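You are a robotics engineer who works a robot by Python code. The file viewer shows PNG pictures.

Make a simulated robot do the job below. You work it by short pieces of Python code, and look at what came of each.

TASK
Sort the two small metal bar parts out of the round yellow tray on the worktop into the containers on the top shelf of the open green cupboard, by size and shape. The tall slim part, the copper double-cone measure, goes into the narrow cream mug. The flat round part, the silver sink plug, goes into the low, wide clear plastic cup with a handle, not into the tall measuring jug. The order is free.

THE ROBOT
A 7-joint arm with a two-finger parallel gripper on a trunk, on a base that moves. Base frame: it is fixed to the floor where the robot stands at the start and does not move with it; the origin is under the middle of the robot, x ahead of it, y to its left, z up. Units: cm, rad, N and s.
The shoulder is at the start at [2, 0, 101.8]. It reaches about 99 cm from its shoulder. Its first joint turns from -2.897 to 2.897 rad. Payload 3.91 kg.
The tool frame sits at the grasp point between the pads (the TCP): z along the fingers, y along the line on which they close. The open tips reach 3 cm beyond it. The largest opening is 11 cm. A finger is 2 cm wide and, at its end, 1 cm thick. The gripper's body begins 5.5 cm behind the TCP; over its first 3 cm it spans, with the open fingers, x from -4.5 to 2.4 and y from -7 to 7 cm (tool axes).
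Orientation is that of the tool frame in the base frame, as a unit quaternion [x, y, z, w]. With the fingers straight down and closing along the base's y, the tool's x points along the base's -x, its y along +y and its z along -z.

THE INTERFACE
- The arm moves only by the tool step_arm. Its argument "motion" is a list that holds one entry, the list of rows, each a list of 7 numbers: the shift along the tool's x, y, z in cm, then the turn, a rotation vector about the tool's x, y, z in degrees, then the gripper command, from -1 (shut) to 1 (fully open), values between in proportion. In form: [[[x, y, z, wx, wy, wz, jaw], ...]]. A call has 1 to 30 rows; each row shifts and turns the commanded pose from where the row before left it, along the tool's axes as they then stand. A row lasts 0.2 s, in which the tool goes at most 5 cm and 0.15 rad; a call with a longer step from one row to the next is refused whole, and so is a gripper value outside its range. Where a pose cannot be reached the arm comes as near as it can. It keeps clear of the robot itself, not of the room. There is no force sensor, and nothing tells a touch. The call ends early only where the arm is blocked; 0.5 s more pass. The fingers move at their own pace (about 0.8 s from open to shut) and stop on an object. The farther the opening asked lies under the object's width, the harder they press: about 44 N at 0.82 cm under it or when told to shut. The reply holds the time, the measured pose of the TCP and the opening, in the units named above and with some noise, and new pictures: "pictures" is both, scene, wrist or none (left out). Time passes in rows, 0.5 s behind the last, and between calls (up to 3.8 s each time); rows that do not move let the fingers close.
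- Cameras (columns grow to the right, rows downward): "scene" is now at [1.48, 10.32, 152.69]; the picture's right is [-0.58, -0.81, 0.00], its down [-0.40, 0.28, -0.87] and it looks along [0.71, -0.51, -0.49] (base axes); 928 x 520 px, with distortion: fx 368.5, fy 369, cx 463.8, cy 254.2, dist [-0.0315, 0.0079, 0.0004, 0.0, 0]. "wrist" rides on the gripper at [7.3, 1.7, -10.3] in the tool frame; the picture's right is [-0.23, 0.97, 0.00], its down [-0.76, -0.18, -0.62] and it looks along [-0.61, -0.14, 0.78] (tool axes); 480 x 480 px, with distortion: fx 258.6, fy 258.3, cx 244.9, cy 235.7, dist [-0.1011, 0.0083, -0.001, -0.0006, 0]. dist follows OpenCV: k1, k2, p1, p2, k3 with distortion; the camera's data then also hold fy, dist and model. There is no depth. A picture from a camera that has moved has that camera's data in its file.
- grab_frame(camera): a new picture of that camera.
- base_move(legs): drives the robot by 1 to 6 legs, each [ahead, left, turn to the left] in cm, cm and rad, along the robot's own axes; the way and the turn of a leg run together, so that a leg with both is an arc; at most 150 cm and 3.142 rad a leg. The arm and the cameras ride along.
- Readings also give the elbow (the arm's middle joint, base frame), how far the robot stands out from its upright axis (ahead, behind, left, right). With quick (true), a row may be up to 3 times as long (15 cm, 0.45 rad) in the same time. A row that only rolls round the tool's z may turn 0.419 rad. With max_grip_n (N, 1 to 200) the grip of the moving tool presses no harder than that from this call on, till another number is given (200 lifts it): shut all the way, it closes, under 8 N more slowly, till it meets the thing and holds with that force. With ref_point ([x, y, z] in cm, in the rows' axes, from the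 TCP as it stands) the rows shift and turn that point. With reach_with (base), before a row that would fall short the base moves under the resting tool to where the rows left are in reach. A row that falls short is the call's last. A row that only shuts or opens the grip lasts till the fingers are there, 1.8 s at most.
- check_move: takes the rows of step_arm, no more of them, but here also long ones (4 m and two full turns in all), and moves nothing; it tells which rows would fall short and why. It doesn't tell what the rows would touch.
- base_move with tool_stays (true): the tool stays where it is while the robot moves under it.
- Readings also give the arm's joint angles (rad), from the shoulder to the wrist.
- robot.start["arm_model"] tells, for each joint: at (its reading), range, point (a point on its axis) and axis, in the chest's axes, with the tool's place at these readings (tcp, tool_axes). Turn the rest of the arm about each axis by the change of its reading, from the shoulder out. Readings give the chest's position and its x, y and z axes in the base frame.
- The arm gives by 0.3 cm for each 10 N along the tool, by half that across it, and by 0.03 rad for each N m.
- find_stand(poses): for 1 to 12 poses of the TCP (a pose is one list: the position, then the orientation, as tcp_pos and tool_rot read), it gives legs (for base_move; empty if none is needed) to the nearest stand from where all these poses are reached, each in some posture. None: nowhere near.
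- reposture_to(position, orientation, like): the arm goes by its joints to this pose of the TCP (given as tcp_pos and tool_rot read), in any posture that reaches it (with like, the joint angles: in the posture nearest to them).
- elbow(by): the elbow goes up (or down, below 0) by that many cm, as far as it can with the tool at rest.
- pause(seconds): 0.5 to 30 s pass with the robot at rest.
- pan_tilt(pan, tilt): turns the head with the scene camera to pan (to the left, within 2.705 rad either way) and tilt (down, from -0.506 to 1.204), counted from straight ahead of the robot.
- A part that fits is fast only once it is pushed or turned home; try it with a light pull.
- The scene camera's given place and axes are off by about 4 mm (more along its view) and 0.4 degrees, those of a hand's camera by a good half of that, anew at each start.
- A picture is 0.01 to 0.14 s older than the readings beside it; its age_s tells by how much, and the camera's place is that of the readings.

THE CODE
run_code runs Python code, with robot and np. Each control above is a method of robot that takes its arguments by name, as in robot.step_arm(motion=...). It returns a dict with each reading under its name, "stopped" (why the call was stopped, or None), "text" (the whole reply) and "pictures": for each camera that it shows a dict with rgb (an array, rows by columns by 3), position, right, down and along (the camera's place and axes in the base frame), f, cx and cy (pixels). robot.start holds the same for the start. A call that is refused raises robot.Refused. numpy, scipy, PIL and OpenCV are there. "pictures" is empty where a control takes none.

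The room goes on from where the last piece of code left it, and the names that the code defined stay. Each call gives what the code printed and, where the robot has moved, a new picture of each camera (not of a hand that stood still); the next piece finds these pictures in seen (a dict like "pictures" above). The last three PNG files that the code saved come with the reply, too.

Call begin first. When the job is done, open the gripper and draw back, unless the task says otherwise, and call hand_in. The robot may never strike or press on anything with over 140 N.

Request:
begin()

```text
The code runs in /workdir/runs/start0.
clock: 0.0
tcp_pos: [24.04, -38.51, 114.74]
tool_rot: [-0.001, 1.0, 0.0, 0.0]
width: 10.98
joint angles: [1.068, 0.012, 0.017, 1.77, 0.0, 1.36, -1.051]
elbow: [4.09, -3.62, 139.47]
robot x, y, heading: [0.39, 0.24, -0.003]
stands out: [31.9, 32.3, 37.1, 45.5]
chest position: [0.05, 0.11, 101.7]
chest axes: [[1.0, 0.0, 0.0], [0.0, 1.0, 0.0], [0.0, 0.0, 1.0]]
head pan, tilt: [-0.62, 0.508]
at 0 s; pictures: scene, wrist
```

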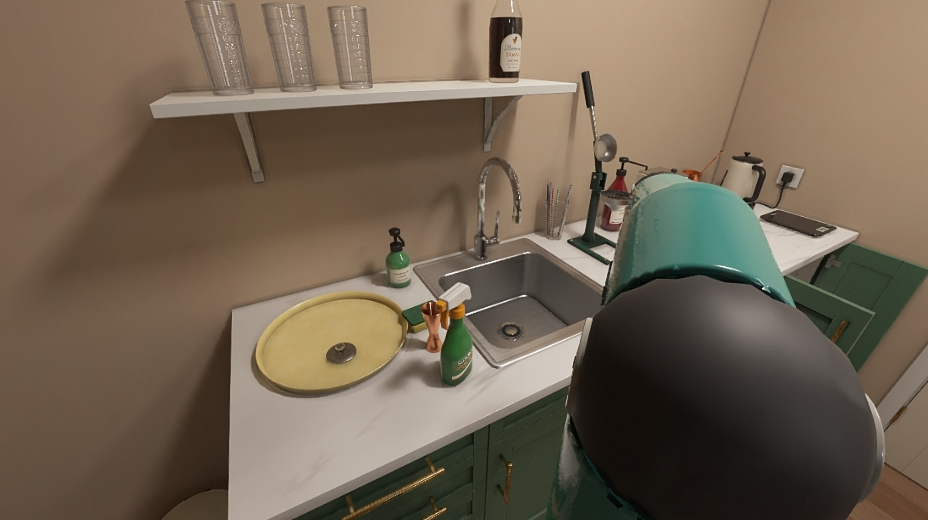

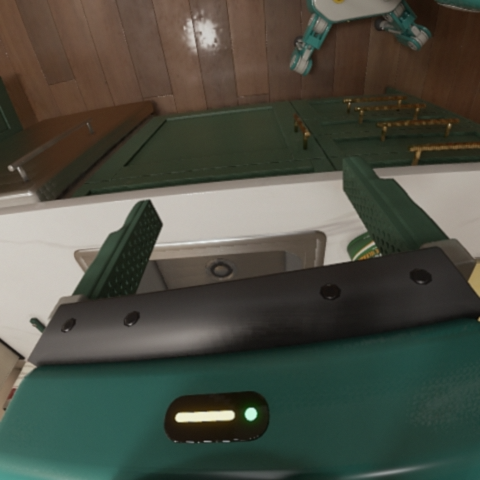

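```python
import numpy as np, cv2
from PIL import Image
s=robot.start
for k,v in s.items():
    if k not in('pictures',): print(k, v)
for k,p in s['pictures'].items():
    print(k,{a:(b if a!='rgb' else b.shape) for a,b in p.items()})
im=s['pictures']['scene']['rgb']
Image.fromarray(im[230:420,230:530]).resize((1200,760),Image.LANCZOS).save('a.png')
```

```text
stopped None
text clock: 0.0
tcp_pos: [24.04, -38.51, 114.74]
tool_rot: [-0.001, 1.0, 0.0, 0.0]
width: 10.98
joint angles: [1.068, 0.012, 0.017, 1.77, 0.0, 1.36, -1.051]
elbow: [4.09, -3.62, 139.47]
robot x, y, heading: [0.39, 0.24, -0.003]
stands out: [31.9, 32.3, 37.1, 45.5]
chest position: [0.05, 0.11, 101.7]
chest axes: [[1.0, 0.0, 0.0], [0.0, 1.0, 0.0], [0.0, 0.0, 1.0]]
head pan, tilt: [-0.62, 0.508]
clock 0.0
tcp_pos [24.04, -38.51, 114.74]
tool_rot [-0.001, 1.0, 0.0, 0.0]
width 10.98
joint angles [1.068, 0.012, 0.017, 1.77, 0.0, 1.36, -1.051]
elbow [4.09, -3.62, 139.47]
robot x, y, heading [0.39, 0.24, -0.003]
stands out [31.9, 32.3, 37.1, 45.5]
chest position [0.05, 0.11, 101.7]
chest axes [[1.0, 0.0, 0.0], [0.0, 1.0, 0.0], [0.0, 0.0, 1.0]]
head pan, tilt [-0.62, 0.508]
arm_model {'at': [1.06832, 0.01204, 0.01833, 1.76924, -0.00035, 1.36031, -1.04999], 'range': [[-2.86234, 2.86234], [-1.46608, 2.05949], [-2.56563, 2.56563], [0.03491, 2.56563], [-2.86234, 2.86234], [-2.00713, 2.00713], [-3.00197, 3.00197]], 'point': [[2.0, 0.0, -17.31], [2.0, 0.0, 0.0], [2.07, -0.12, 11.4], [4.19, -3.83, 37.94], [10.83, -15.41, 39.13], [24.07, -38.49, 33.44], [24.07, -38.49, 26.44]], 'axis': [[0.0, 0.0, -1.0], [0.8764, 0.4815, 0.0], [0.0058, -0.0106, 0.9999], [0.8675, 0.4975, 0.0002], [0.4865, -0.8483, -0.2089], [0.8674, 0.4975, -0.0001], [-0.0001, 0.0, -1.0]], 'slides': [False, False, False, False, False, False, False], 'tcp':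 [24.06, -38.49, 12.94], 'tool_axes': [[-1.0, 0.0, 0.0001], [0.0, 1.0, 0.0], [-0.0001, 0.0, -1.0]]}
scene {'position': array([  1.48,  10.32, 152.69]), 'right': array([-0.5801, -0.8145,  0.    ]), 'down': array([-0.3956,  0.2818, -0.8741]), 'along': array([ 0.712 , -0.5071, -0.4857]), 'f': 368.5, 'cx': 463.8, 'cy': 254.2, 'fy': 369.0, 'dist': array([-0.0315,  0.0079,  0.0004,  0.    ,  0.    ]), 'model': 'radial', 'age_s': 0.108, 'rgb': (520, 928, 3)}
wrist {'position': array([ 16.95, -36.82, 125.11]), 'right': array([2.280e-01, 9.737e-01, 6.000e-04]), 'down': array([ 0.7613, -0.1787,  0.6234]), 'along': array([ 0.6071, -0.1416, -0.7819]), 'f': 258.6, 'cx': 244.9, 'cy': 235.7, 'fy': 258.3, 'dist': array([-0.1011,  0.0083, -0.001 , -0.0006,  0.    ]), 'model': 'radial', 'age_s': 0.111, 'rgb': (480, 480, 3)}
at 0 s; pictures: a.png
```

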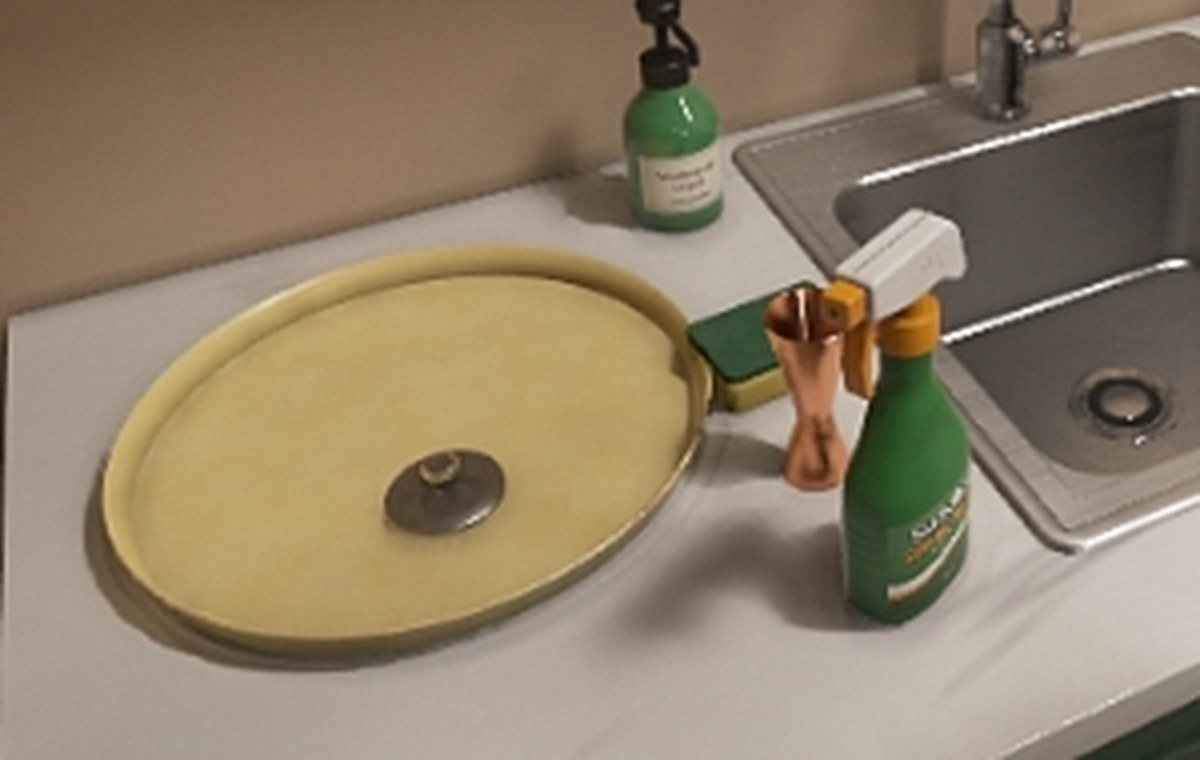

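```python
import pickle
from scipy.spatial.transform import Rotation as R
P={}
def keep(name,r,cam='scene'):
    P[name]=r['pictures'][cam]; Image.fromarray(P[name]['rgb']).save(name+'.png')
P['s0']=s['pictures']['scene']; P['w0']=s['pictures']['wrist']
r=robot.pan_tilt(pan=-1.4,tilt=0.5); keep('s1',r)
r=robot.pan_tilt(pan=-2.4,tilt=0.5); keep('s2',r)
r=robot.pan_tilt(pan=1.2,tilt=0.6); keep('s3',r)
r=robot.pan_tilt(pan=0.0,tilt=0.7); 
P['s4']=r['pictures']['scene']
print(r['text'])
```

```text
clock: 8.4
tcp_pos: [24.04, -38.51, 114.74]
tool_rot: [-0.001, 1.0, 0.0, 0.0]
width: 10.98
joint angles: [1.068, 0.012, 0.017, 1.77, 0.0, 1.36, -1.051]
elbow: [4.09, -3.62, 139.47]
robot x, y, heading: [0.39, 0.24, -0.003]
stands out: [31.9, 32.3, 37.1, 45.5]
chest position: [0.05, 0.11, 101.7]
chest axes: [[1.0, 0.0, 0.0], [0.0, 1.0, 0.0], [0.0, 0.0, 1.0]]
head pan, tilt: [0.002, 0.7]
at 8 s; pictures: scene, wrist, s1.png, s2.png, s3.png
```

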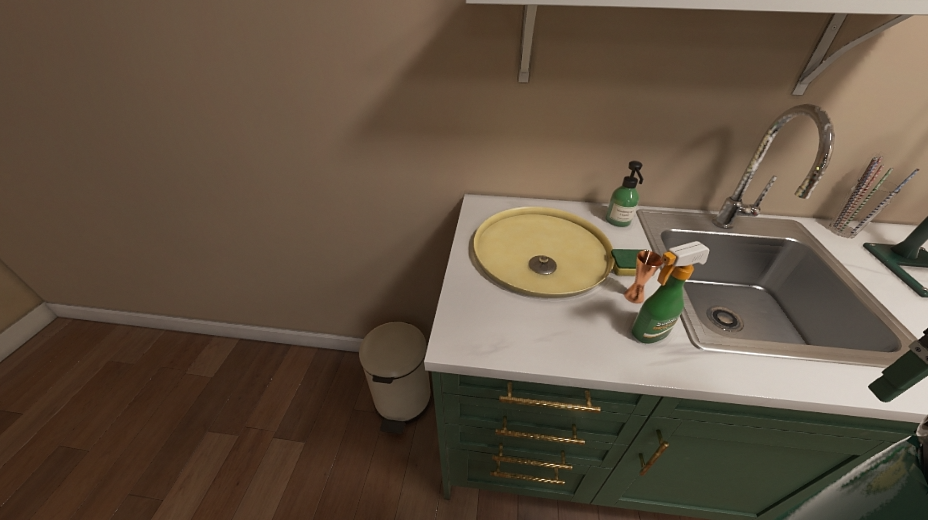

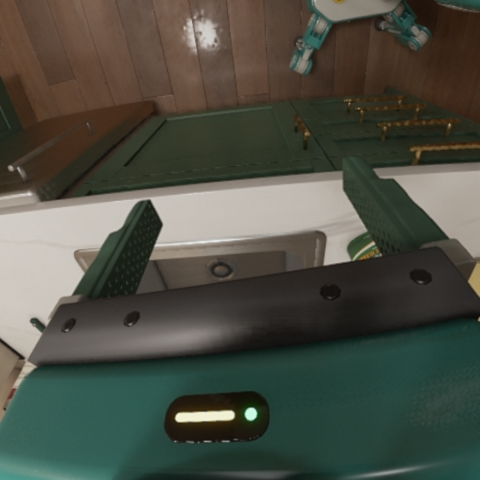

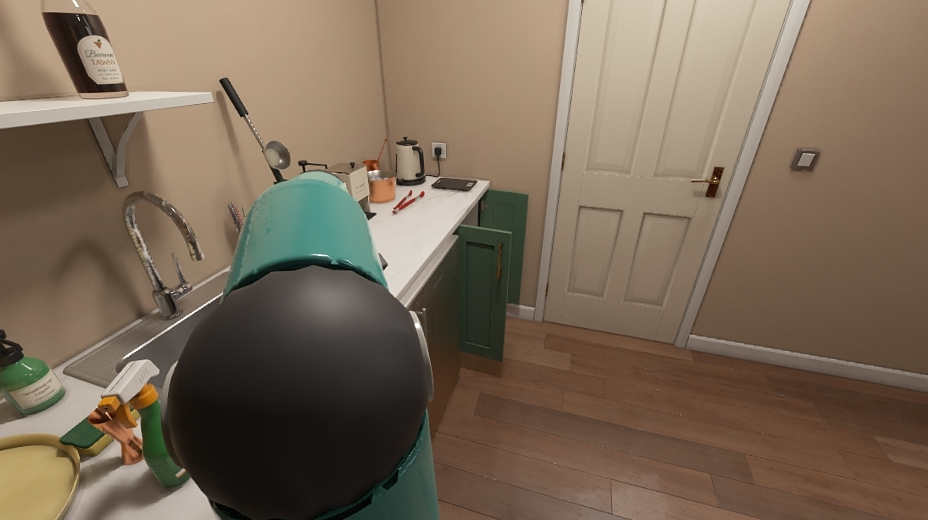

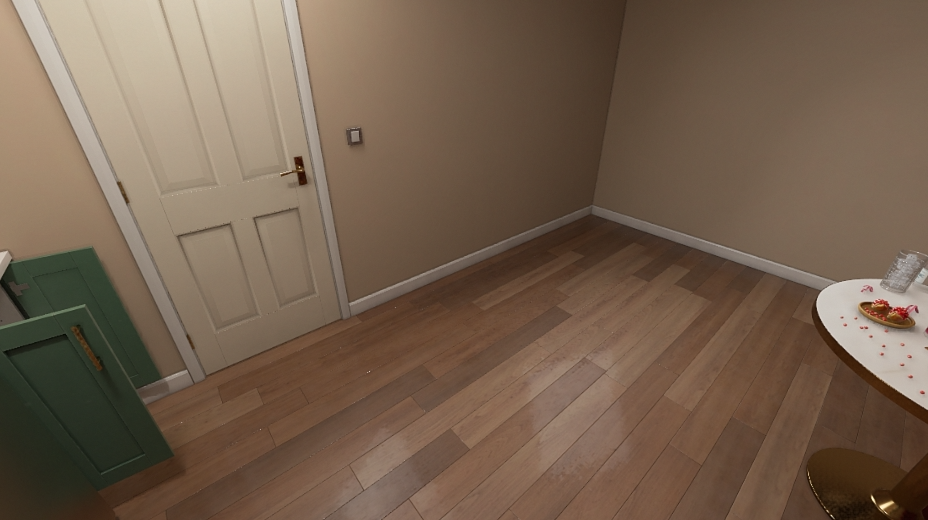

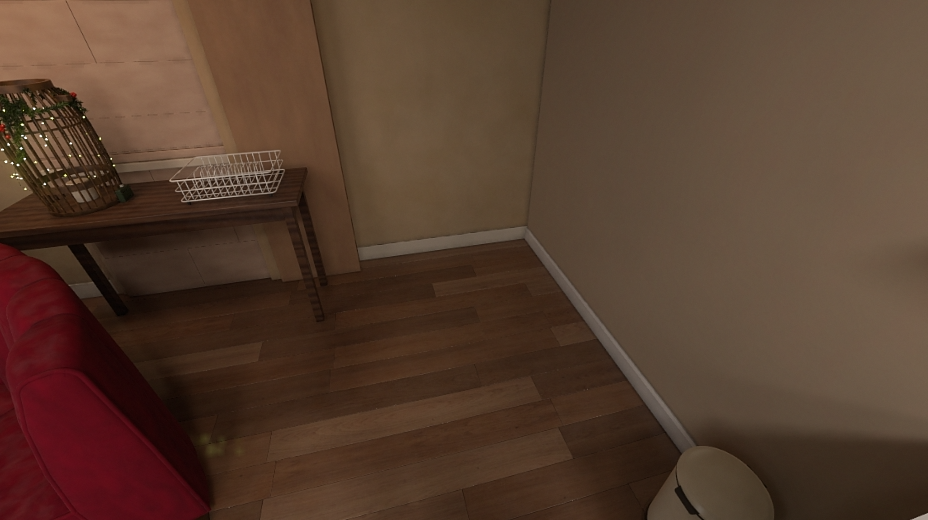

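```python
def K(p): return np.array([[p['f'],0,p['cx']],[0,p.get('fy',p['f']),p['cy']],[0,0,1.]])
def Rc(p): return np.array([p['right'],p['down'],p['along']],float).T
def ray(p,u,v):
    n=cv2.undistortPointsIter(np.array([[[u,v]]],float),K(p),np.array(p['dist'],float),None,None,(3,100,1e-9))[0,0]
    d=Rc(p)@np.array([n[0],n[1],1.]); return np.array(p['position'],float),d/np.linalg.norm(d)
def onz(p,u,v,z):
    o,d=ray(p,u,v); return o+d*(z-o[2])/d[2]
def onplane(p,u,v,pt,n):
    o,d=ray(p,u,v); n=np.array(n,float); return o+d*((np.array(pt)-o)@n)/(d@n)
def proj(p,X):
    X=np.atleast_2d(np.array(X,float)); Xc=(X-np.array(p['position']))@Rc(p)
    uv,_=cv2.projectPoints(Xc.reshape(-1,1,3),np.zeros(3),np.zeros(3),K(p),np.array(p['dist'],float)); return uv.reshape(-1,2)
def tri(*obs):
    A=np.zeros((3,3));b=np.zeros(3);rs=[]
    for p,u,v in obs:
        o,d=ray(p,u,v);M=np.eye(3)-np.outer(d,d);A+=M;b+=M@o;rs.append((o,M))
    X=np.linalg.solve(A,b); return X,[round(float(np.linalg.norm(M@(X-o))),2) for o,M in rs]
def crop(p,x0,y0,x1,y1,sc,name,grid=True,gamma=1.0):
    im=p['rgb'] if isinstance(p,dict) else p
    x0=max(0,x0);y0=max(0,y0);x1=min(im.shape[1],x1);y1=min(im.shape[0],y1)
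    c=cv2.resize(im[y0:y1,x0:x1],None,fx=sc,fy=sc,interpolation=cv2.INTER_CUBIC)
    if gamma!=1: c=(255*(c/255.)**gamma).astype(np.uint8)
    c=np.ascontiguousarray(c)
    if grid:
        st=10 if sc>=5 else 20 if sc>=2.5 else 50
        for x in range((x0//st+1)*st,x1,st):
            X=int((x-x0+.5)*sc); cv2.line(c,(X,0),(X,8),(255,255,0),1); cv2.putText(c,str(x),(X-12,20),0,.38,(255,255,0),1)
            for y in range((y0//st+1)*st,y1,st):
                cv2.circle(c,(X,int((y-y0+.5)*sc)),1,(0,255,255),-1)
        for y in range((y0//st+1)*st,y1,st):
            Y=int((y-y0+.5)*sc); cv2.line(c,(0,Y),(8,Y),(255,255,0),1); cv2.putText(c,str(y),(10,Y+4),0,.38,(255,255,0),1)
    Image.fromarray(c).save(name)
np.set_printoptions(precision=2,suppress=True)
for k in ['s0','s1','s2','s3','s4']: print(k,P[k]['position'],P[k]['along'])
print('wall base',onz(P['s4'],60,316,0),onz(P['s4'],355,352,0))
print('cab foot',onz(P['s4'],447,498,0))
print('far wall',onz(P['s1'],540,322,0),onz(P['s1'],900,391,0),onz(P['s2'],200,381,0),onz(P['s2'],590,212,0))
for z in (85,88,90,92):
    print(z,'corner',onz(P['s4'],425,363,z),onz(P['s4'],465,194,z),onz(P['s4'],900,417,z),onz(P['s1'],490,181,z))
crop(P['s4'],440,150,740,370,4,'a.png')
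crop(P['s1'],380,150,600,400,4,'b.png')
```

```text
s0 [  1.48  10.32 152.69] [ 0.71 -0.51 -0.49]
s1 [ -4.44   6.58 152.77] [ 0.15 -0.87 -0.48]
s2 [-12.78   9.42 152.77] [-0.65 -0.59 -0.48]
s3 [ -2.78  23.99 151.84] [ 0.3   0.77 -0.57]
s4 [  2.58  15.66 150.97] [ 0.76  0.   -0.64]
wall base [129.68 235.15   0.  ] [108.17  68.6    0.  ]
cab foot [46.23 21.74  0.  ]
far wall [ -21.07 -187.48    0.  ] [-207.98 -161.05    0.  ] [ -18.69 -188.4     0.  ] [-384.47 -143.49    0.  ]
85 corner [46.11 23.71 85.  ] [113.1   15.38  85.  ] [ 34.09 -65.52  85.  ] [  16.83 -209.62   85.  ]
88 corner [44.13 23.35 88.  ] [108.08  15.39  88.  ] [ 32.65 -61.82  88.  ] [  15.89 -200.05   88.  ]
90 corner [42.81 23.1  90.  ] [104.73  15.4   90.  ] [ 31.7  -59.36  90.  ] [  15.26 -193.67   90.  ]
92 corner [41.49 22.86 92.  ] [101.38  15.41  92.  ] [ 30.74 -56.9   92.  ] [  14.63 -187.29   92.  ]
at 8 s; pictures: a.png, b.png
```

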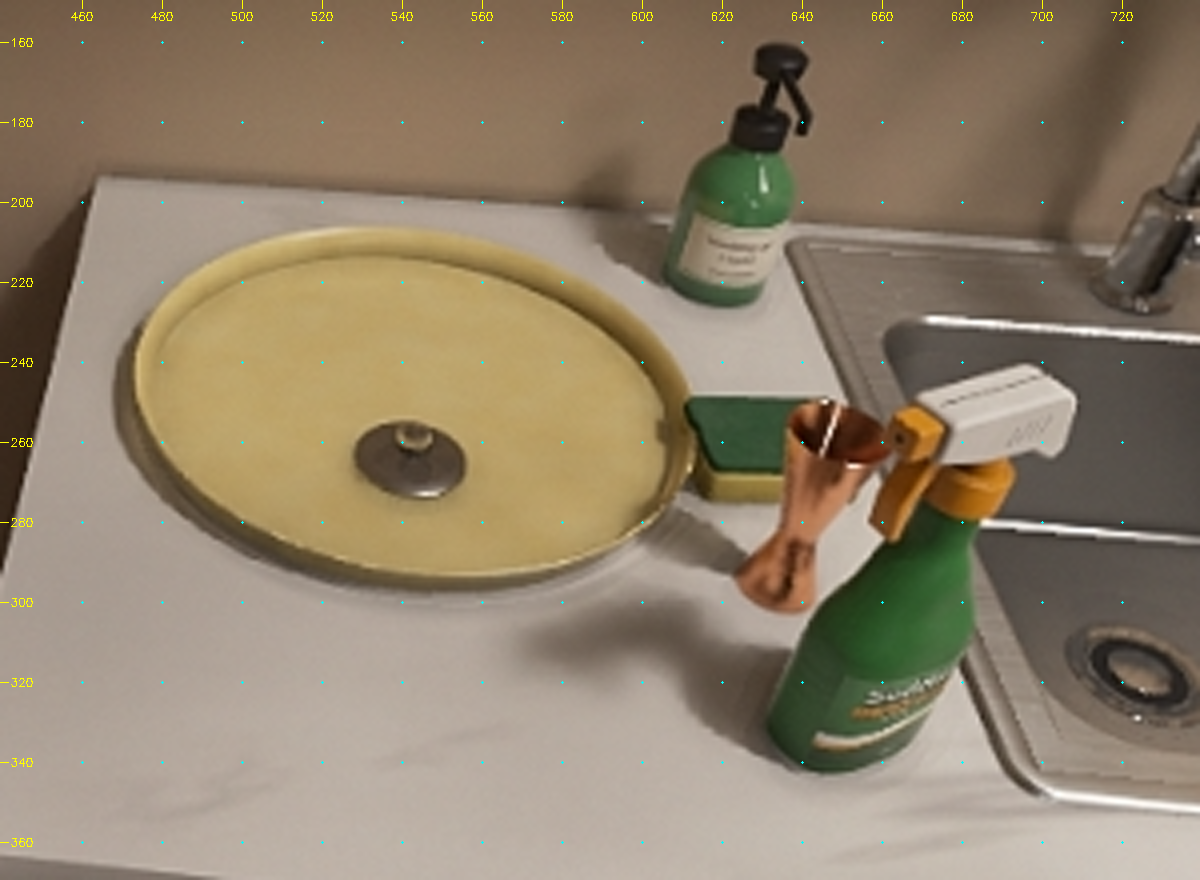

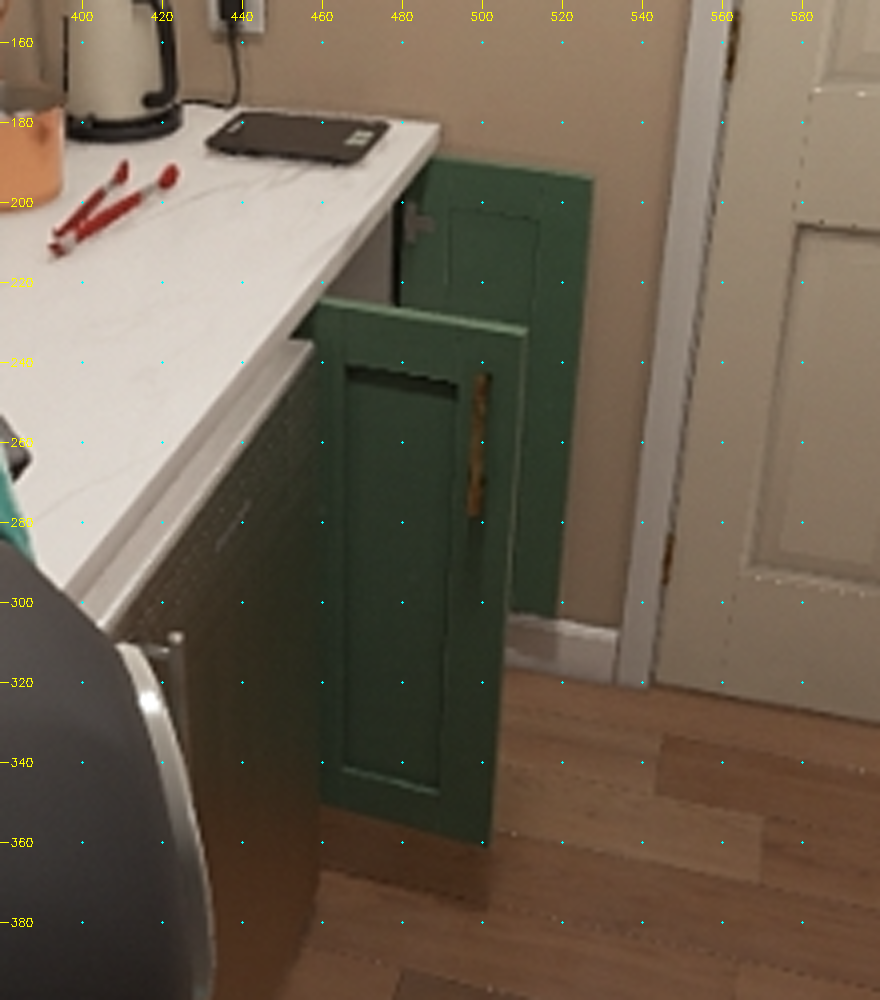

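```python
th=np.radians(-7.2)
U=np.array([np.cos(th),np.sin(th),0]);V=np.array([-np.sin(th),np.cos(th),0]);Z=np.array([0,0,1.])
RM=np.array([U,V,Z]).T
def room(X): return np.array(X)@RM
def world(X): return RM@np.array(X,float)
print('table foot',room(onz(P['s2'],810,470,0)),room(onz(P['s2'],815,315,75)))
print('chair',room(onz(P['s3'],210,510,0)))
print('door near top',room(onz(P['s1'],511,232,86)),room(onz(P['s1'],460,225,86)),'far',room(onz(P['s1'],528,194,86)),room(onz(P['s1'],488,189,86)))
print('door bottom',room(onz(P['s1'],502,361,10)),room(onz(P['s2'],175,455,10)))
r=robot.pan_tilt(pan=2.6,tilt=0.7); keep('s5',r)
r=robot.pan_tilt(pan=-2.6,tilt=0.9); keep('s6',r)
```

```text
table foot [-183.73   33.91    0.  ] [-170.24   10.32   75.  ]
chair [-82.57 100.22   0.  ]
door near top [  17.12 -135.83   86.  ] [  40.07 -136.4    86.  ] far [  17.22 -186.29   86.  ] [  39.9  -188.01   86.  ]
door bottom [  17.49 -137.49   10.  ] [  18.23 -137.61   10.  ]
at 16 s; pictures: scene, wrist, s5.png, s6.png
```

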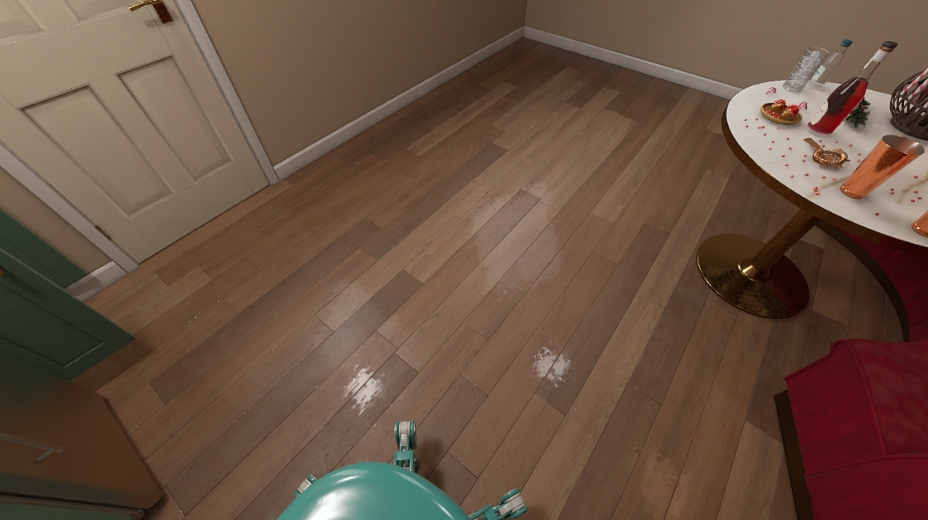

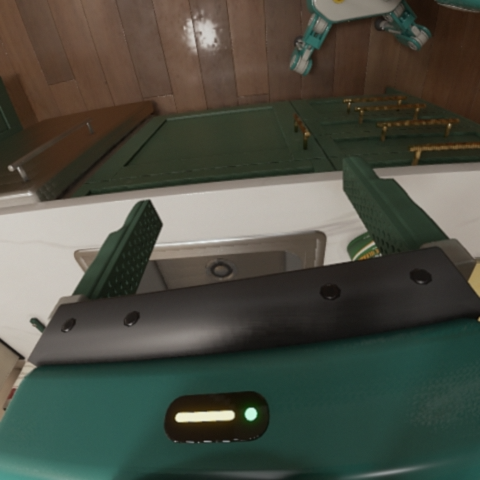

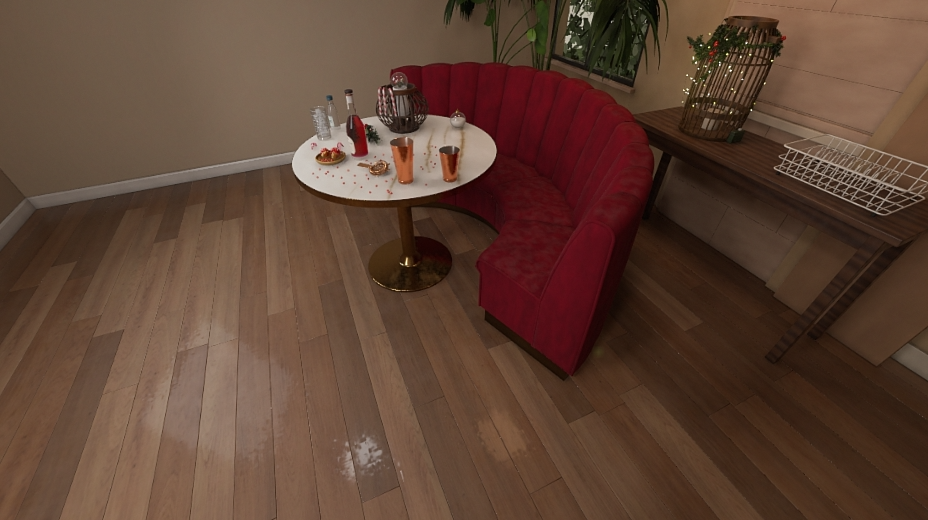

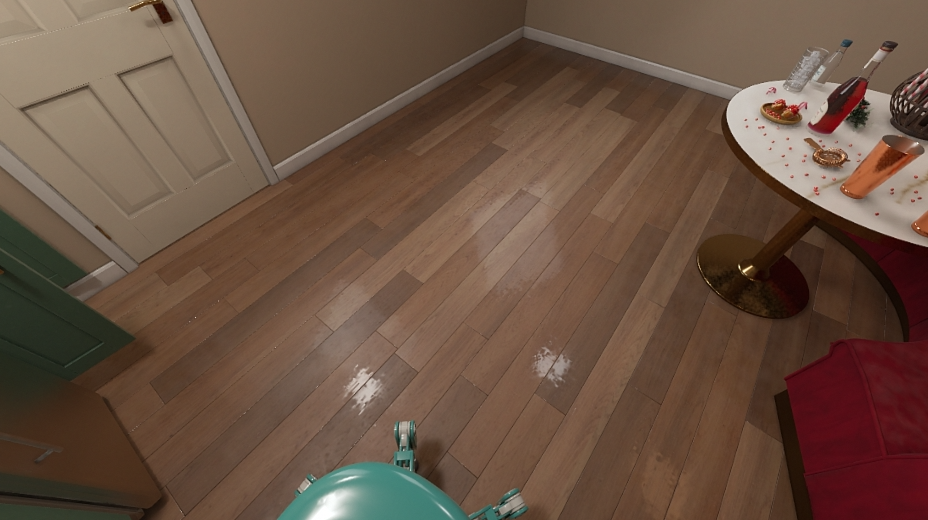

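```python
AM=s['arm_model']
q_at=np.array(AM['at']); QR=np.array(AM['range'])
PT=np.array(AM['point']);AX=np.array(AM['axis']);AX=AX/np.linalg.norm(AX,axis=1)[:,None]
TCP0=np.array(AM['tcp']);TA0=R.from_matrix(np.array(AM['tool_axes']).T).as_matrix()
def fk_chest(q):
    Rm=np.eye(3);t=np.zeros(3);pts=[];axs=[]
    for i in range(7):
        pts.append(Rm@PT[i]+t);axs.append(Rm@AX[i])
        Ri=R.from_rotvec(AX[i]*(q[i]-q_at[i])).as_matrix()
        t=t+Rm@(PT[i]-Ri@PT[i]);Rm=Rm@Ri
    return Rm@TCP0+t,Rm@TA0,np.array(pts),np.array(axs)
last=None
def upd(r):
    global last
    last=r; return r
def st(r=None):
    r=r or last
    Rm=R.from_quat(r['tool_rot']).as_matrix()
    b=r['robot x, y, heading']
    print('t',r['clock'],'stop',r['stopped'],'| tcp room',room(r['tcp_pos']),'w',r['width'],'| x',room(Rm[:,0]),'y',room(Rm[:,1]),'z',room(Rm[:,2]))
    print('  q',r['joint angles'],'elbow',room(r['elbow']),'base room',room([b[0],b[1],0])[:2],'hd',round(np.degrees(b[2]-th),1),'out',r['stands out'])
def base_leg(u,v,hd_deg):
    b=last['robot x, y, heading'];X=world([u,v,0]);d=X[:2]-np.array(b[:2]);h=b[2]
    return [float(d[0]*np.cos(h)+d[1]*np.sin(h)),float(-d[0]*np.sin(h)+d[1]*np.cos(h)),float(np.radians(hd_deg)+th-h)]
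upd(r);st()
r=upd(robot.pan_tilt(pan=-0.4,tilt=0.7))
r=upd(robot.base_move(legs=[[-50,0,0],[0,0,float(th)]]));st()
l=base_leg(-65,-120,0);l[2]=0
r=upd(robot.base_move(legs=[l]));st();keep('s7',r)
```

```text
t 15.6 stop None | tcp room [ 28.68 -35.19 114.74] w 10.98 | x [-0.99 -0.13  0.  ] y [-0.13  0.99  0.  ] z [ 0.  0. -1.]
  q [1.068, 0.012, 0.017, 1.77, 0.0, 1.36, -1.051] elbow [  4.51  -3.08 139.47] base room [0.36 0.29] hd 7.0 out [31.9, 32.3, 37.1, 45.5]
t 26.4 stop None | tcp room [-24.66 -44.75 114.64] w 10.98 | x [-1.   -0.01  0.  ] y [-0.01  1.    0.  ] z [ 0.  0. -1.]
  q [1.068, 0.012, 0.017, 1.77, 0.0, 1.361, -1.051] elbow [-44.81 -10.24 140.06] base room [-49.23  -6.35] hd 0.2 out [32.3, 32.0, 37.1, 45.5]
t 40.7 stop None | tcp room [ -41.24 -156.81  114.77] w 10.98 | x [-1.    0.01 -0.  ] y [0.01 1.   0.  ] z [ 0.  0. -1.]
  q [1.068, 0.012, 0.017, 1.77, 0.0, 1.361, -1.049] elbow [ -60.89 -121.9   139.72] base room [ -65.1  -117.92] hd -0.1 out [32.0, 32.1, 37.1, 45.4]
at 41 s; pictures: scene, wrist, s7.png
```

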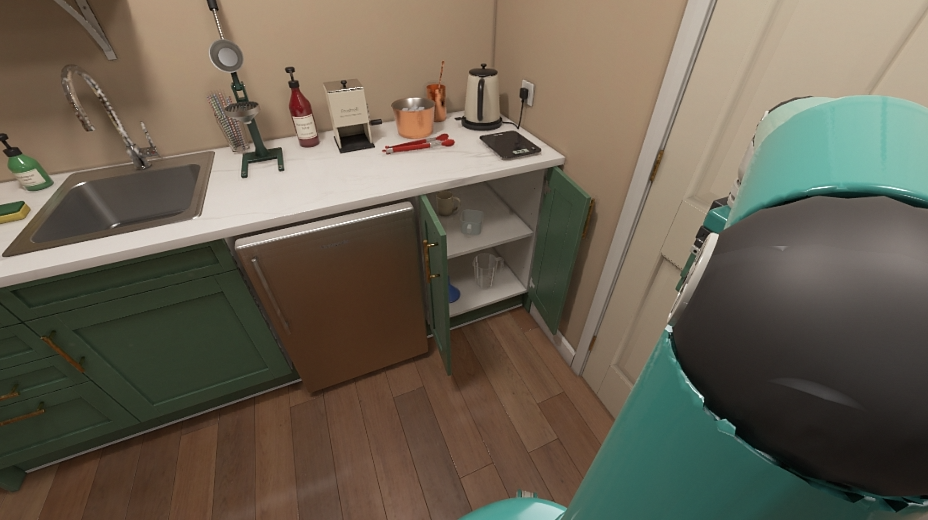

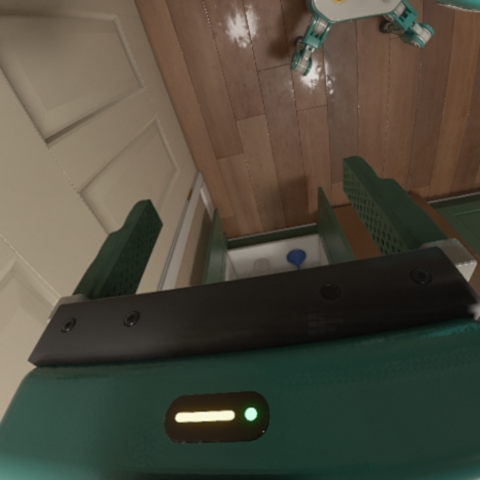

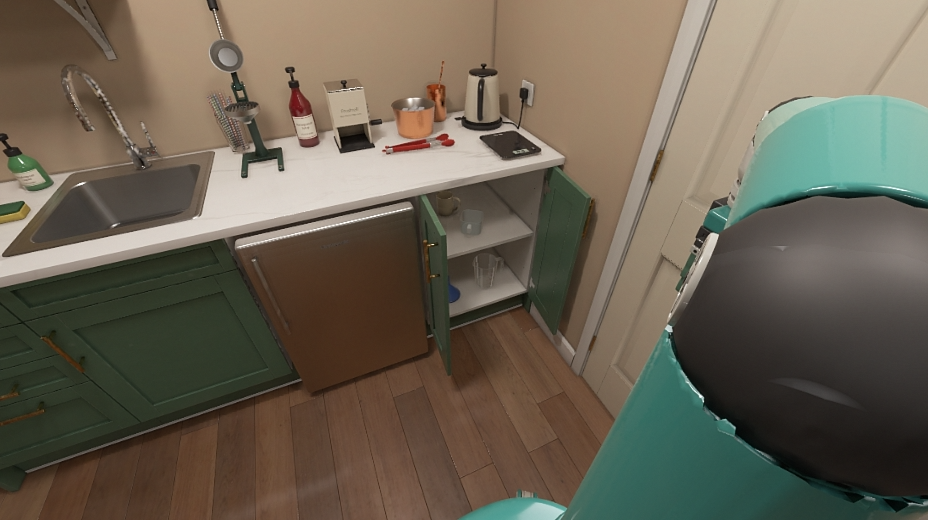

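```python
crop(P['s7'],410,160,590,340,6,'a.png')
p=P['s7'];print(room(p['position']))
for uu in (42,44,46):
    print(uu,room(onplane(p,533,233,world([uu,0,0]),U)),room(onplane(p,449,257,world([uu,0,0]),U)),room(onplane(p,527,290,world([uu,0,0]),U)))
print(room(onz(p,565,157,90)),room(onz(p,300,212,90)),room(onz(p,10,274,90)))
print(last['chest position'],last['chest axes'])
```

```text
[ -63.09 -105.81  150.96]
42 [  42.   -183.78   55.46] [  42.   -144.78   55.08] [  42.   -185.35   19.8 ]
44 [  44.   -185.27   53.65] [  44.   -145.52   53.26] [  44.   -186.87   17.3 ]
46 [  46.   -186.75   51.83] [  46.   -146.27   51.43] [  46.   -188.38   14.8 ]
[  40.1  -191.81   90.  ] [ 40.62 -97.27  90.  ] [ 41.03 -28.01  90.  ]
[-79.31, -109.05, 101.76] [[0.9911, -0.1328, 0.0002], [0.1328, 0.9911, -0.0002], [-0.0002, 0.0002, 1.0]]
at 41 s; pictures: a.png
```

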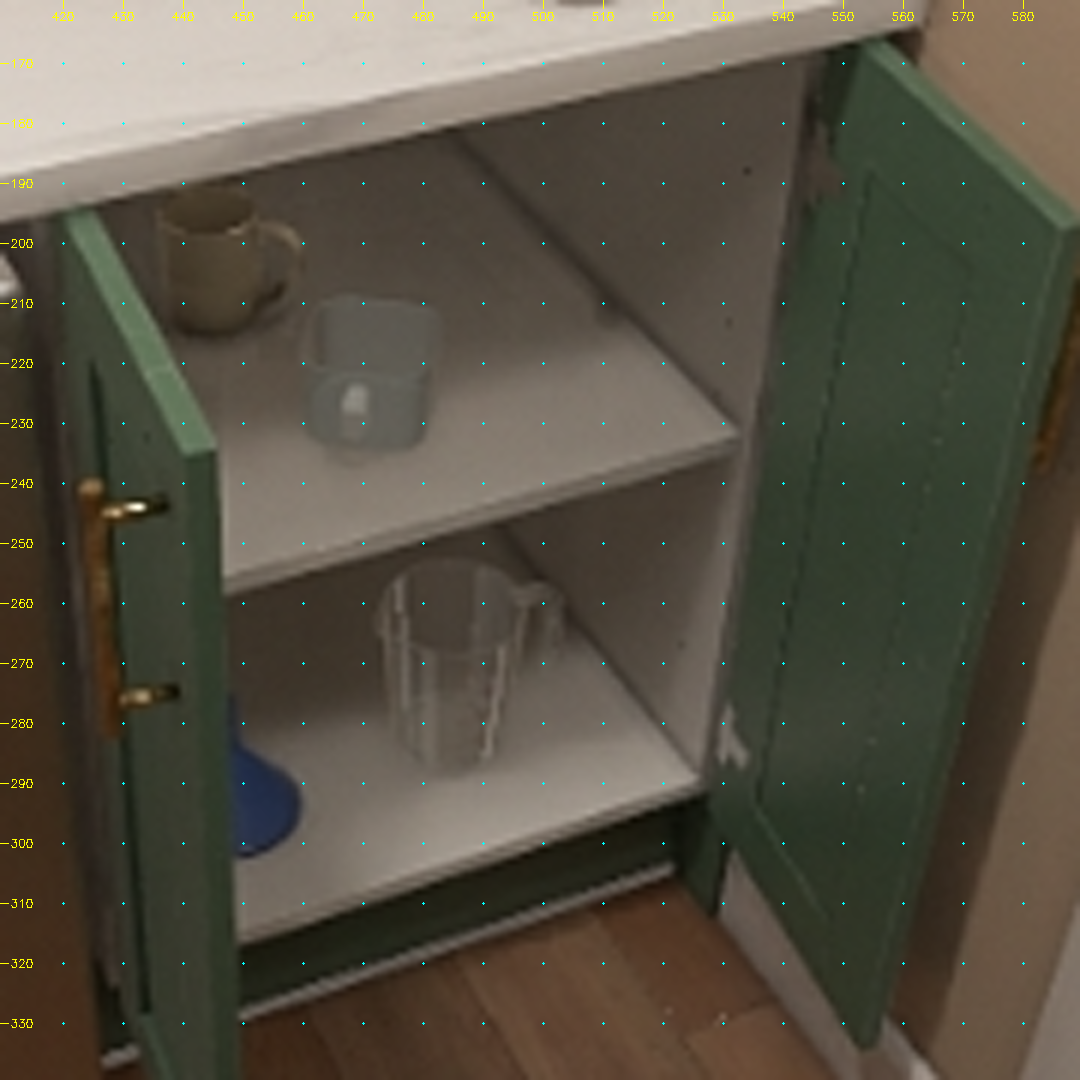

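```python
from scipy.optimize import least_squares
def tool_R(pitch,yaw=0,roll=0):
    # room-frame rotation matrix; pitch down (deg), yaw left (deg); camera on top for roll 0
    R0=np.array([[0,0,1.],[0,-1,0],[1,0,0]]).T
    return (R.from_euler('z',yaw,degrees=True)*R.from_euler('y',pitch,degrees=True)).as_matrix()@R0@R.from_euler('z',roll,degrees=True).as_matrix()
def chest_of(base):
    u,v,hd=base
    return np.array([u,v,101.72]),R.from_euler('z',hd,degrees=True).as_matrix()
def chest_now(r=None):
    r=r or last
    return room(r['chest position']),RM.T@np.array(r['chest axes']).T
def fk(q,ch):
    t,Rm,pts,axs=fk_chest(q);c,Rc_=ch
    return Rc_@t+c,Rc_@Rm,pts@Rc_.T+c,axs@Rc_.T
def ik(pos,Rt,ch,q0,w=0.02,extra=None,margin=0.03):
    def f(q):
        t,Rm,pts,_=fk(q,ch)
        e=[(t-pos),30*R.from_matrix(Rm@Rt.T).as_rotvec(),w*(q-q0)]
        if extra: e.append(np.atleast_1d(extra(q,pts)))
        return np.concatenate(e)
    lo,hi=QR[:,0]+margin,QR[:,1]-margin
    so=least_squares(f,np.clip(q0,lo+1e-4,hi-1e-4),bounds=(lo,hi),max_nfev=80)
    return so.x,np.linalg.norm(so.fun[:6])
t,Rm,pts,_=fk(np.array(last['joint angles']),chest_now());print(t,room(last['tcp_pos']),pts[3],room(last['elbow']))
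rng=np.random.default_rng(0)
def ik_many(pos,Rt,ch,n=20,extra=None):
    out=[]
    for i in range(n):
        q0=rng.uniform(QR[:,0],QR[:,1])*0.8
        q,e=ik(pos,Rt,ch,q0,w=0.005,extra=extra)
        if e<0.05: out.append(q)
    return out
for base in [(-22,-148,0)]:
    ch=chest_of(base)
    for q in ik_many(np.array([76,-154,73.]),tool_R(10,0),ch,20,extra=lambda q,pts:0.003*(pts[3][2]-60)):
        print(q,fk(q,ch)[2][3],fk(q,ch)[2][5])
```

```text
[ -41.3  -156.79  114.68] [ -41.24 -156.81  114.77] [ -60.87 -121.99  139.7 ] [ -60.89 -121.9   139.72]
at 41 s; pictures: none, as the robot has not moved
```

```python
for base,pos,Rt in [((-45,-148,0),[25,-160,70.],tool_R(0,0)),((-20,-148,0),[68,-154,73.],tool_R(10,0))]:
    ch=chest_of(base);print(base)
    for q in ik_many(np.array(pos),Rt,ch,24):
        print(q,fk(q,ch)[2][3],fk(q,ch)[2][5])
crop(P['w0'],260,0,480,120,5,'a.png',gamma=0.7)
```

```text
(-45, -148, 0)
[ 0.11  1.3  -0.15  1.66 -0.15 -1.41 -2.97] [  -5.68 -152.84  108.23] [   4.5  -160.     69.99]
[-0.4   1.54 -0.73  1.66  0.28 -1.38 -2.43] [  -6.89 -135.68   99.92] [   4.5  -160.     69.99]
[ 0.67  1.39  0.48  1.67  2.59  1.23 -0.34] [ -12.17 -170.29  105.11] [   4.5  -160.     69.99]
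[ 0.95  1.59  0.79  1.66 -0.74 -1.03  2.52] [ -18.53 -177.11   98.16] [   4.5  -160.     69.99]
[ 0.63  1.37  0.42  1.66 -0.51 -1.25  2.85] [ -11.31 -168.92  105.87] [   4.5  -160.     69.99]
[ 1.08  1.75  0.96  1.67  2.31  0.9  -0.79] [ -22.59 -179.03   92.81] [   4.5  -160.     69.99]
[-0.45  1.59 -0.79  1.66 -2.81  1.36  0.78] [  -7.62 -134.05   98.22] [   4.5  -160.     69.99]
[-0.43  1.57 -0.77  1.67 -2.83  1.37  0.75] [  -7.3  -134.71   98.94] [   4.5  -160.     69.99]
[ 1.22  1.99  1.16  1.66 -0.92 -0.69  2.11] [ -27.92 -178.69   84.7 ] [   4.5  -160.     69.99]
[-0.46  1.6  -0.81  1.66 -2.8   1.35  0.79] [  -7.8  -133.7    97.82] [   4.5  -160.     69.99]
[ 0.11  1.3  -0.15  1.66 -0.15 -1.41 -2.97] [  -5.68 -152.84  108.23] [   4.5  -160.     69.99]
[ 0.84  1.5   0.67  1.66 -0.67 -1.12  2.63] [ -15.84 -174.85  101.33] [   4.5  -160.     69.99]
[ 1.04  1.7   0.91  1.67  2.34  0.94 -0.74] [ -21.38 -178.64   94.48] [   4.5  -160.     69.99]
[ 0.33  1.29  0.09  1.67  2.83  1.37 -0.03] [  -7.3  -159.8   108.43] [   4.5  -160.     69.99]
[ 0.82  1.48  0.64  1.67  2.49  1.14 -0.49] [ -15.23 -174.22  102.02] [   4.5  -160.     69.99]
[-0.71  1.96 -1.14  1.66  0.63 -1.16 -1.97] [ -14.48 -128.24   85.74] [   4.5  -160.     69.99]
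[-0.17  1.39 -0.47  1.66  0.07 -1.42 -2.69] [  -5.27 -143.16  105.17] [   4.5  -160.     69.99]
[ 0.05  1.31 -0.22  1.66 -0.1  -1.42 -2.91] [  -5.39 -150.64  107.83] [   4.5  -160.     69.99]
[ 1.14  1.84  1.04  1.66 -0.87 -0.81  2.25] [ -24.86 -179.32   89.52] [   4.5  -160.     69.99]
[ 0.91  1.55  0.75  1.67  2.43  1.07 -0.58] [ -17.42 -176.28   99.51] [   4.5  -160.     69.99]
[-0.11  1.36 -0.4   1.66  0.02 -1.43 -2.76] [  -5.16 -145.38  106.18] [   4.5  -160.     69.99]
[ 0.33  1.29  0.09  1.67  2.83  1.37 -0.03] [  -7.3  -159.8   108.43] [   4.5  -160.     69.99]
(-20, -148, 0)
[ 0.42  1.48  0.61  1.1   2.83  0.65 -0.42] [  17.69 -161.6   102.09] [  47.81 -154.     76.55]
[-0.51  1.96 -1.5   1.1  -2.79  0.62  1.41] [  14.44 -134.17   87.05] [  47.81 -154.     76.55]
[-0.5   1.86 -1.35  1.1  -2.83  0.65  1.27] [  15.54 -134.07   89.9 ] [  47.81 -154.     76.55]
[ 0.27  1.4   0.32  1.1  -0.23 -0.7   2.97] [  19.03 -156.95  104.48] [  47.81 -154.     76.55]
[ 0.42  1.48  0.61  1.1   2.83  0.65 -0.42] [  17.69 -161.6   102.09] [  47.81 -154.     76.55]
[ 0.32  1.42  0.41  1.1  -0.26 -0.68  2.89] [  18.66 -158.51  103.87] [  47.81 -154.     76.55]
[ 0.42  1.48  0.61  1.1   2.83  0.65 -0.42] [  17.69 -161.6   102.09] [  47.81 -154.     76.55]
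[ 0.42  1.48  0.61  1.1   2.83  0.65 -0.42] [  17.69 -161.6   102.09] [  47.81 -154.     76.55]
[ 0.7   1.99  1.55  1.1  -0.4  -0.43  1.69] [  11.08 -167.25   86.14] [  47.81 -154.     76.55]
[ 0.42  1.48  0.61  1.1   2.83  0.65 -0.42] [  17.69 -161.6   102.09] [  47.81 -154.     76.55]
[ 0.42  1.48  0.61  1.1   2.83  0.65 -0.42] [  17.69 -161.6   102.09] [  47.81 -154.     76.55]
[ 0.63  1.72  1.12  1.1   2.73  0.54 -0.93] [  14.26 -167.1    94.43] [  47.81 -154.     76.55]
[ 0.48  1.52  0.73  1.1  -0.34 -0.63  2.61] [  16.98 -163.3   100.63] [  47.81 -154.     76.55]
[-0.5   1.86 -1.35  1.1  -2.83  0.65  1.27] [  15.54 -134.07   89.9 ] [  47.81 -154.     76.55]
[ 0.42  1.48  0.61  1.1   2.83  0.65 -0.42] [  17.69 -161.6   102.09] [  47.81 -154.     76.55]
[ 0.3   1.41  0.38  1.1  -0.25 -0.69  2.92] [  18.78 -158.03  104.08] [  47.81 -154.     76.55]
[-0.19  1.45 -0.51  1.1   0.03 -0.74 -2.64] [  19.78 -142.56  103.02] [  47.81 -154.     76.55]
[ 0.7   2.02  1.6   1.1  -0.39 -0.42  1.62] [  10.77 -166.99   85.27] [  47.81 -154.     76.55]
at 41 s; pictures: a.png
```

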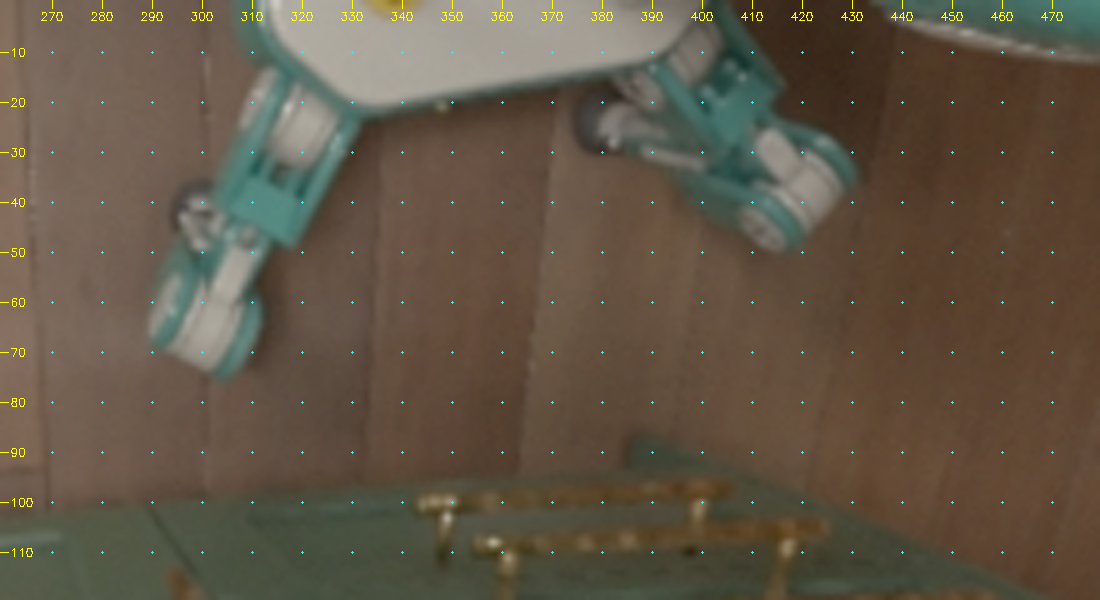

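```python
ch=chest_of((-55,-140,0))
qL,e=ik(np.array([22,-160,70.]),tool_R(0,0),ch,np.array([0.85,1.6,0.7,1.3,-0.7,-0.9,2.5]),w=0.05)
print(qL,e,fk(qL,ch)[2][3])
r=upd(robot.base_move(legs=[base_leg(-85,-110,0)]));st()
def repost_q(q):
    t,Rm,_,_=fk(q,chest_now())
    return upd(robot.reposture_to(position=world(t).tolist(),orientation=R.from_matrix(RM@Rm).as_quat().tolist(),like=[float(a) for a in q]))
r=repost_q(qL);st()
```

```text
[ 0.88  1.6   0.77  1.34 -0.85 -0.86  2.78] 6.39035155508061e-05 [ -26.64 -167.36   97.75]
t 44.4 stop None | tcp room [ -60.87 -148.79  114.71] w 10.98 | x [-1.  0. -0.] y [0. 1. 0.] z [ 0.  0. -1.]
  q [1.068, 0.012, 0.017, 1.77, 0.0, 1.36, -1.049] elbow [ -80.62 -114.    139.44] base room [ -84.19 -110.05] hd -0.6 out [32.4, 31.8, 37.3, 45.5]
t 49.7 stop None | tcp room [  -7.88 -130.55   70.02] w 10.98 | x [ 0. -0.  1.] y [-0. -1. -0.] z [ 1. -0. -0.]
  q [0.885, 1.607, 0.778, 1.335, -0.857, -0.848, 2.773] elbow [ -56.61 -137.99   97.44] base room [ -84.18 -110.05] hd -0.6 out [80.0, 31.8, 37.3, 37.1]
at 50 s; pictures: scene, wrist
```

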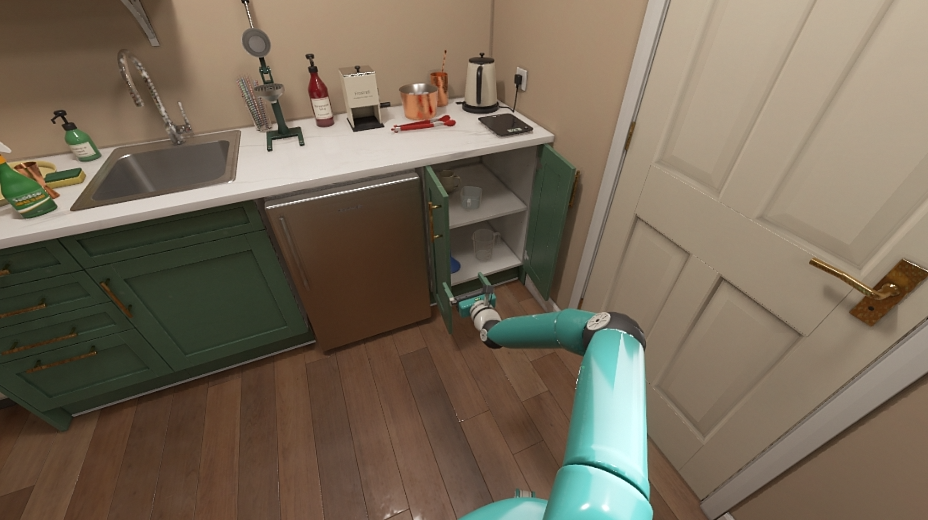

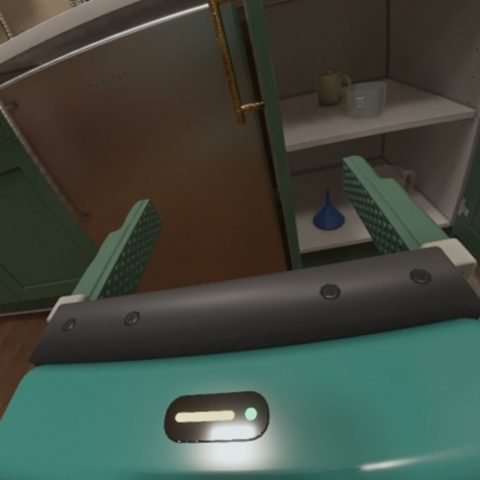

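```python
P['s8']=seen['scene'];P['w1']=seen['wrist']
p=P['s8']
print('handle plate',room(onplane(p,885,295,world([0,-189,0]),V)),'tip',room(onplane(p,812,262,world([0,-183,0]),V)))
print('door base',room(onz(p,583,318,0)),room(onz(p,700,490,0)))
print('left door',room(onz(p,449,196,86)),room(onz(p,428,166,86)),'right',room(onz(p,577,170,86)),room(onz(p,546,145,86)))
print('mug',room(tri((P['s7'],444,213),(P['w1'],329,103))[0]))
r=upd(robot.base_move(legs=[base_leg(-84,-138,0)]));st()
r=upd(robot.base_move(legs=[base_leg(-58,-138,0)]));st()
```

```text
handle plate [ -71.18 -189.    101.69] tip [ -60.53 -183.    103.4 ]
door base [   8.78 -205.63    0.  ] [ -75.11 -195.12    0.  ]
left door [  17.81 -135.5    86.  ] [  41.37 -136.12   86.  ] right [  16.34 -186.72   86.  ] [  40.11 -188.37   86.  ]
mug [  73.5  -155.31   54.17]
t 54.4 stop None | tcp room [  -6.98 -157.31   69.96] w 10.98 | x [0. 0. 1.] y [ 0.01 -1.    0.  ] z [ 1.    0.01 -0.  ]
  q [0.885, 1.607, 0.778, 1.337, -0.855, -0.848, 2.772] elbow [ -55.89 -165.28   97.62] base room [ -84.16 -138.69] hd 0.5 out [80.0, 32.4, 37.1, 37.1]
t 58.8 stop None | tcp room [  18.66 -157.49   70.1 ] w 10.98 | x [0. 0. 1.] y [ 0. -1.  0.] z [ 1.  0. -0.]
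  q [0.885, 1.606, 0.778, 1.337, -0.855, -0.848, 2.772] elbow [ -30.19 -165.28   97.63] base room [ -58.37 -137.25] hd -0.1 out [79.9, 32.7, 37.3, 37.1]
at 59 s; pictures: scene, wrist
```

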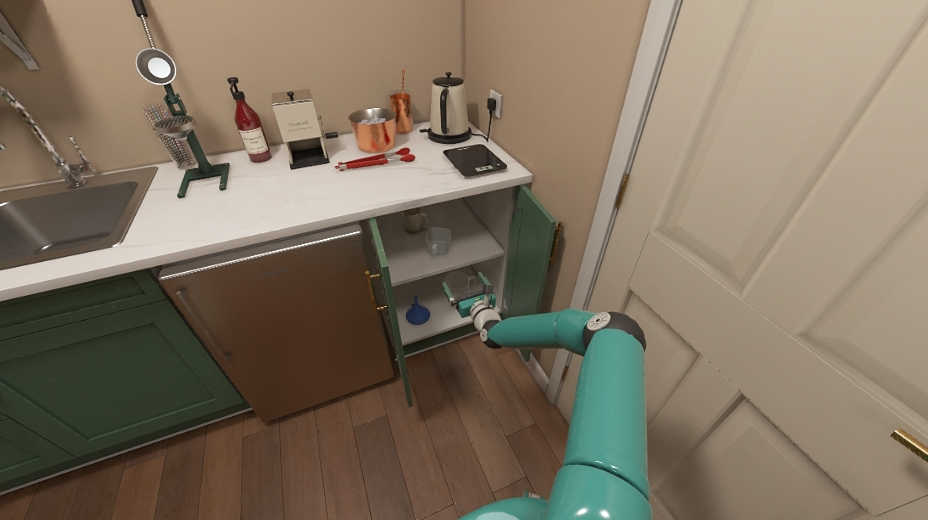

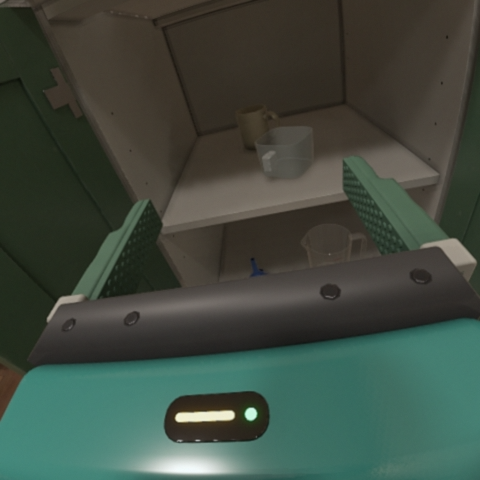

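```python
P['s9']=seen['scene'];P['w2']=seen['wrist']
JAW=1.0
def cur(r=None):
    r=r or last
    return room(r['tcp_pos']),RM.T@R.from_quat(r['tool_rot']).as_matrix()
def rows_to(wps,step=2.5,dang=4.0,jaw=None,start=None):
    jaw=JAW if jaw is None else jaw
    p0,R0=start or cur();rows=[]
    for p1,R1 in wps:
        p1=p0 if p1 is None else np.array(p1,float);R1=R0 if R1 is None else R1
        rv=R.from_matrix(R0.T@R1).as_rotvec()
        n=max(1,int(np.ceil(np.linalg.norm(p1-p0)/step)),int(np.ceil(np.degrees(np.linalg.norm(rv))/dang)))
        Rk=R0
        for k in range(n):
            d=Rk.T@((p1-p0)/n)
            rows.append([float(a) for a in d]+[float(a) for a in np.degrees(rv/n)]+[float(jaw)])
            Rk=Rk@R.from_rotvec(rv/n).as_matrix()
        p0,R0=p1,R1
    return rows
def go(wps,step=2.5,dang=4.0,pictures='both',show=True,**kw):
    rows=rows_to(wps,step,dang)
    for i in range(0,len(rows),30):
        r=upd(robot.step_arm(motion=[rows[i:i+30]],pictures=pictures,**kw))
        if r['stopped']: print('STOPPED',r['text']);break
    if show: st()
    return r
def chk(wps):
    r=robot.check_move(motion=[rows_to(wps,10,15)]);print(r['text'] if isinstance(r,dict) else r)
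def snap(name,cam='wrist'):
    r=robot.grab_frame(camera=cam);P[name]=r['pictures'][cam];return P[name]
crop(P['w2'],0,0,480,260,2.6,'a.png',gamma=0.6)
crop(P['w1'],240,0,480,260,4,'b.png',gamma=0.6)
crop(P['s9'],350,170,580,420,4,'c.png',gamma=0.7)
```

```text
at 59 s; pictures: a.png, b.png, c.png
```

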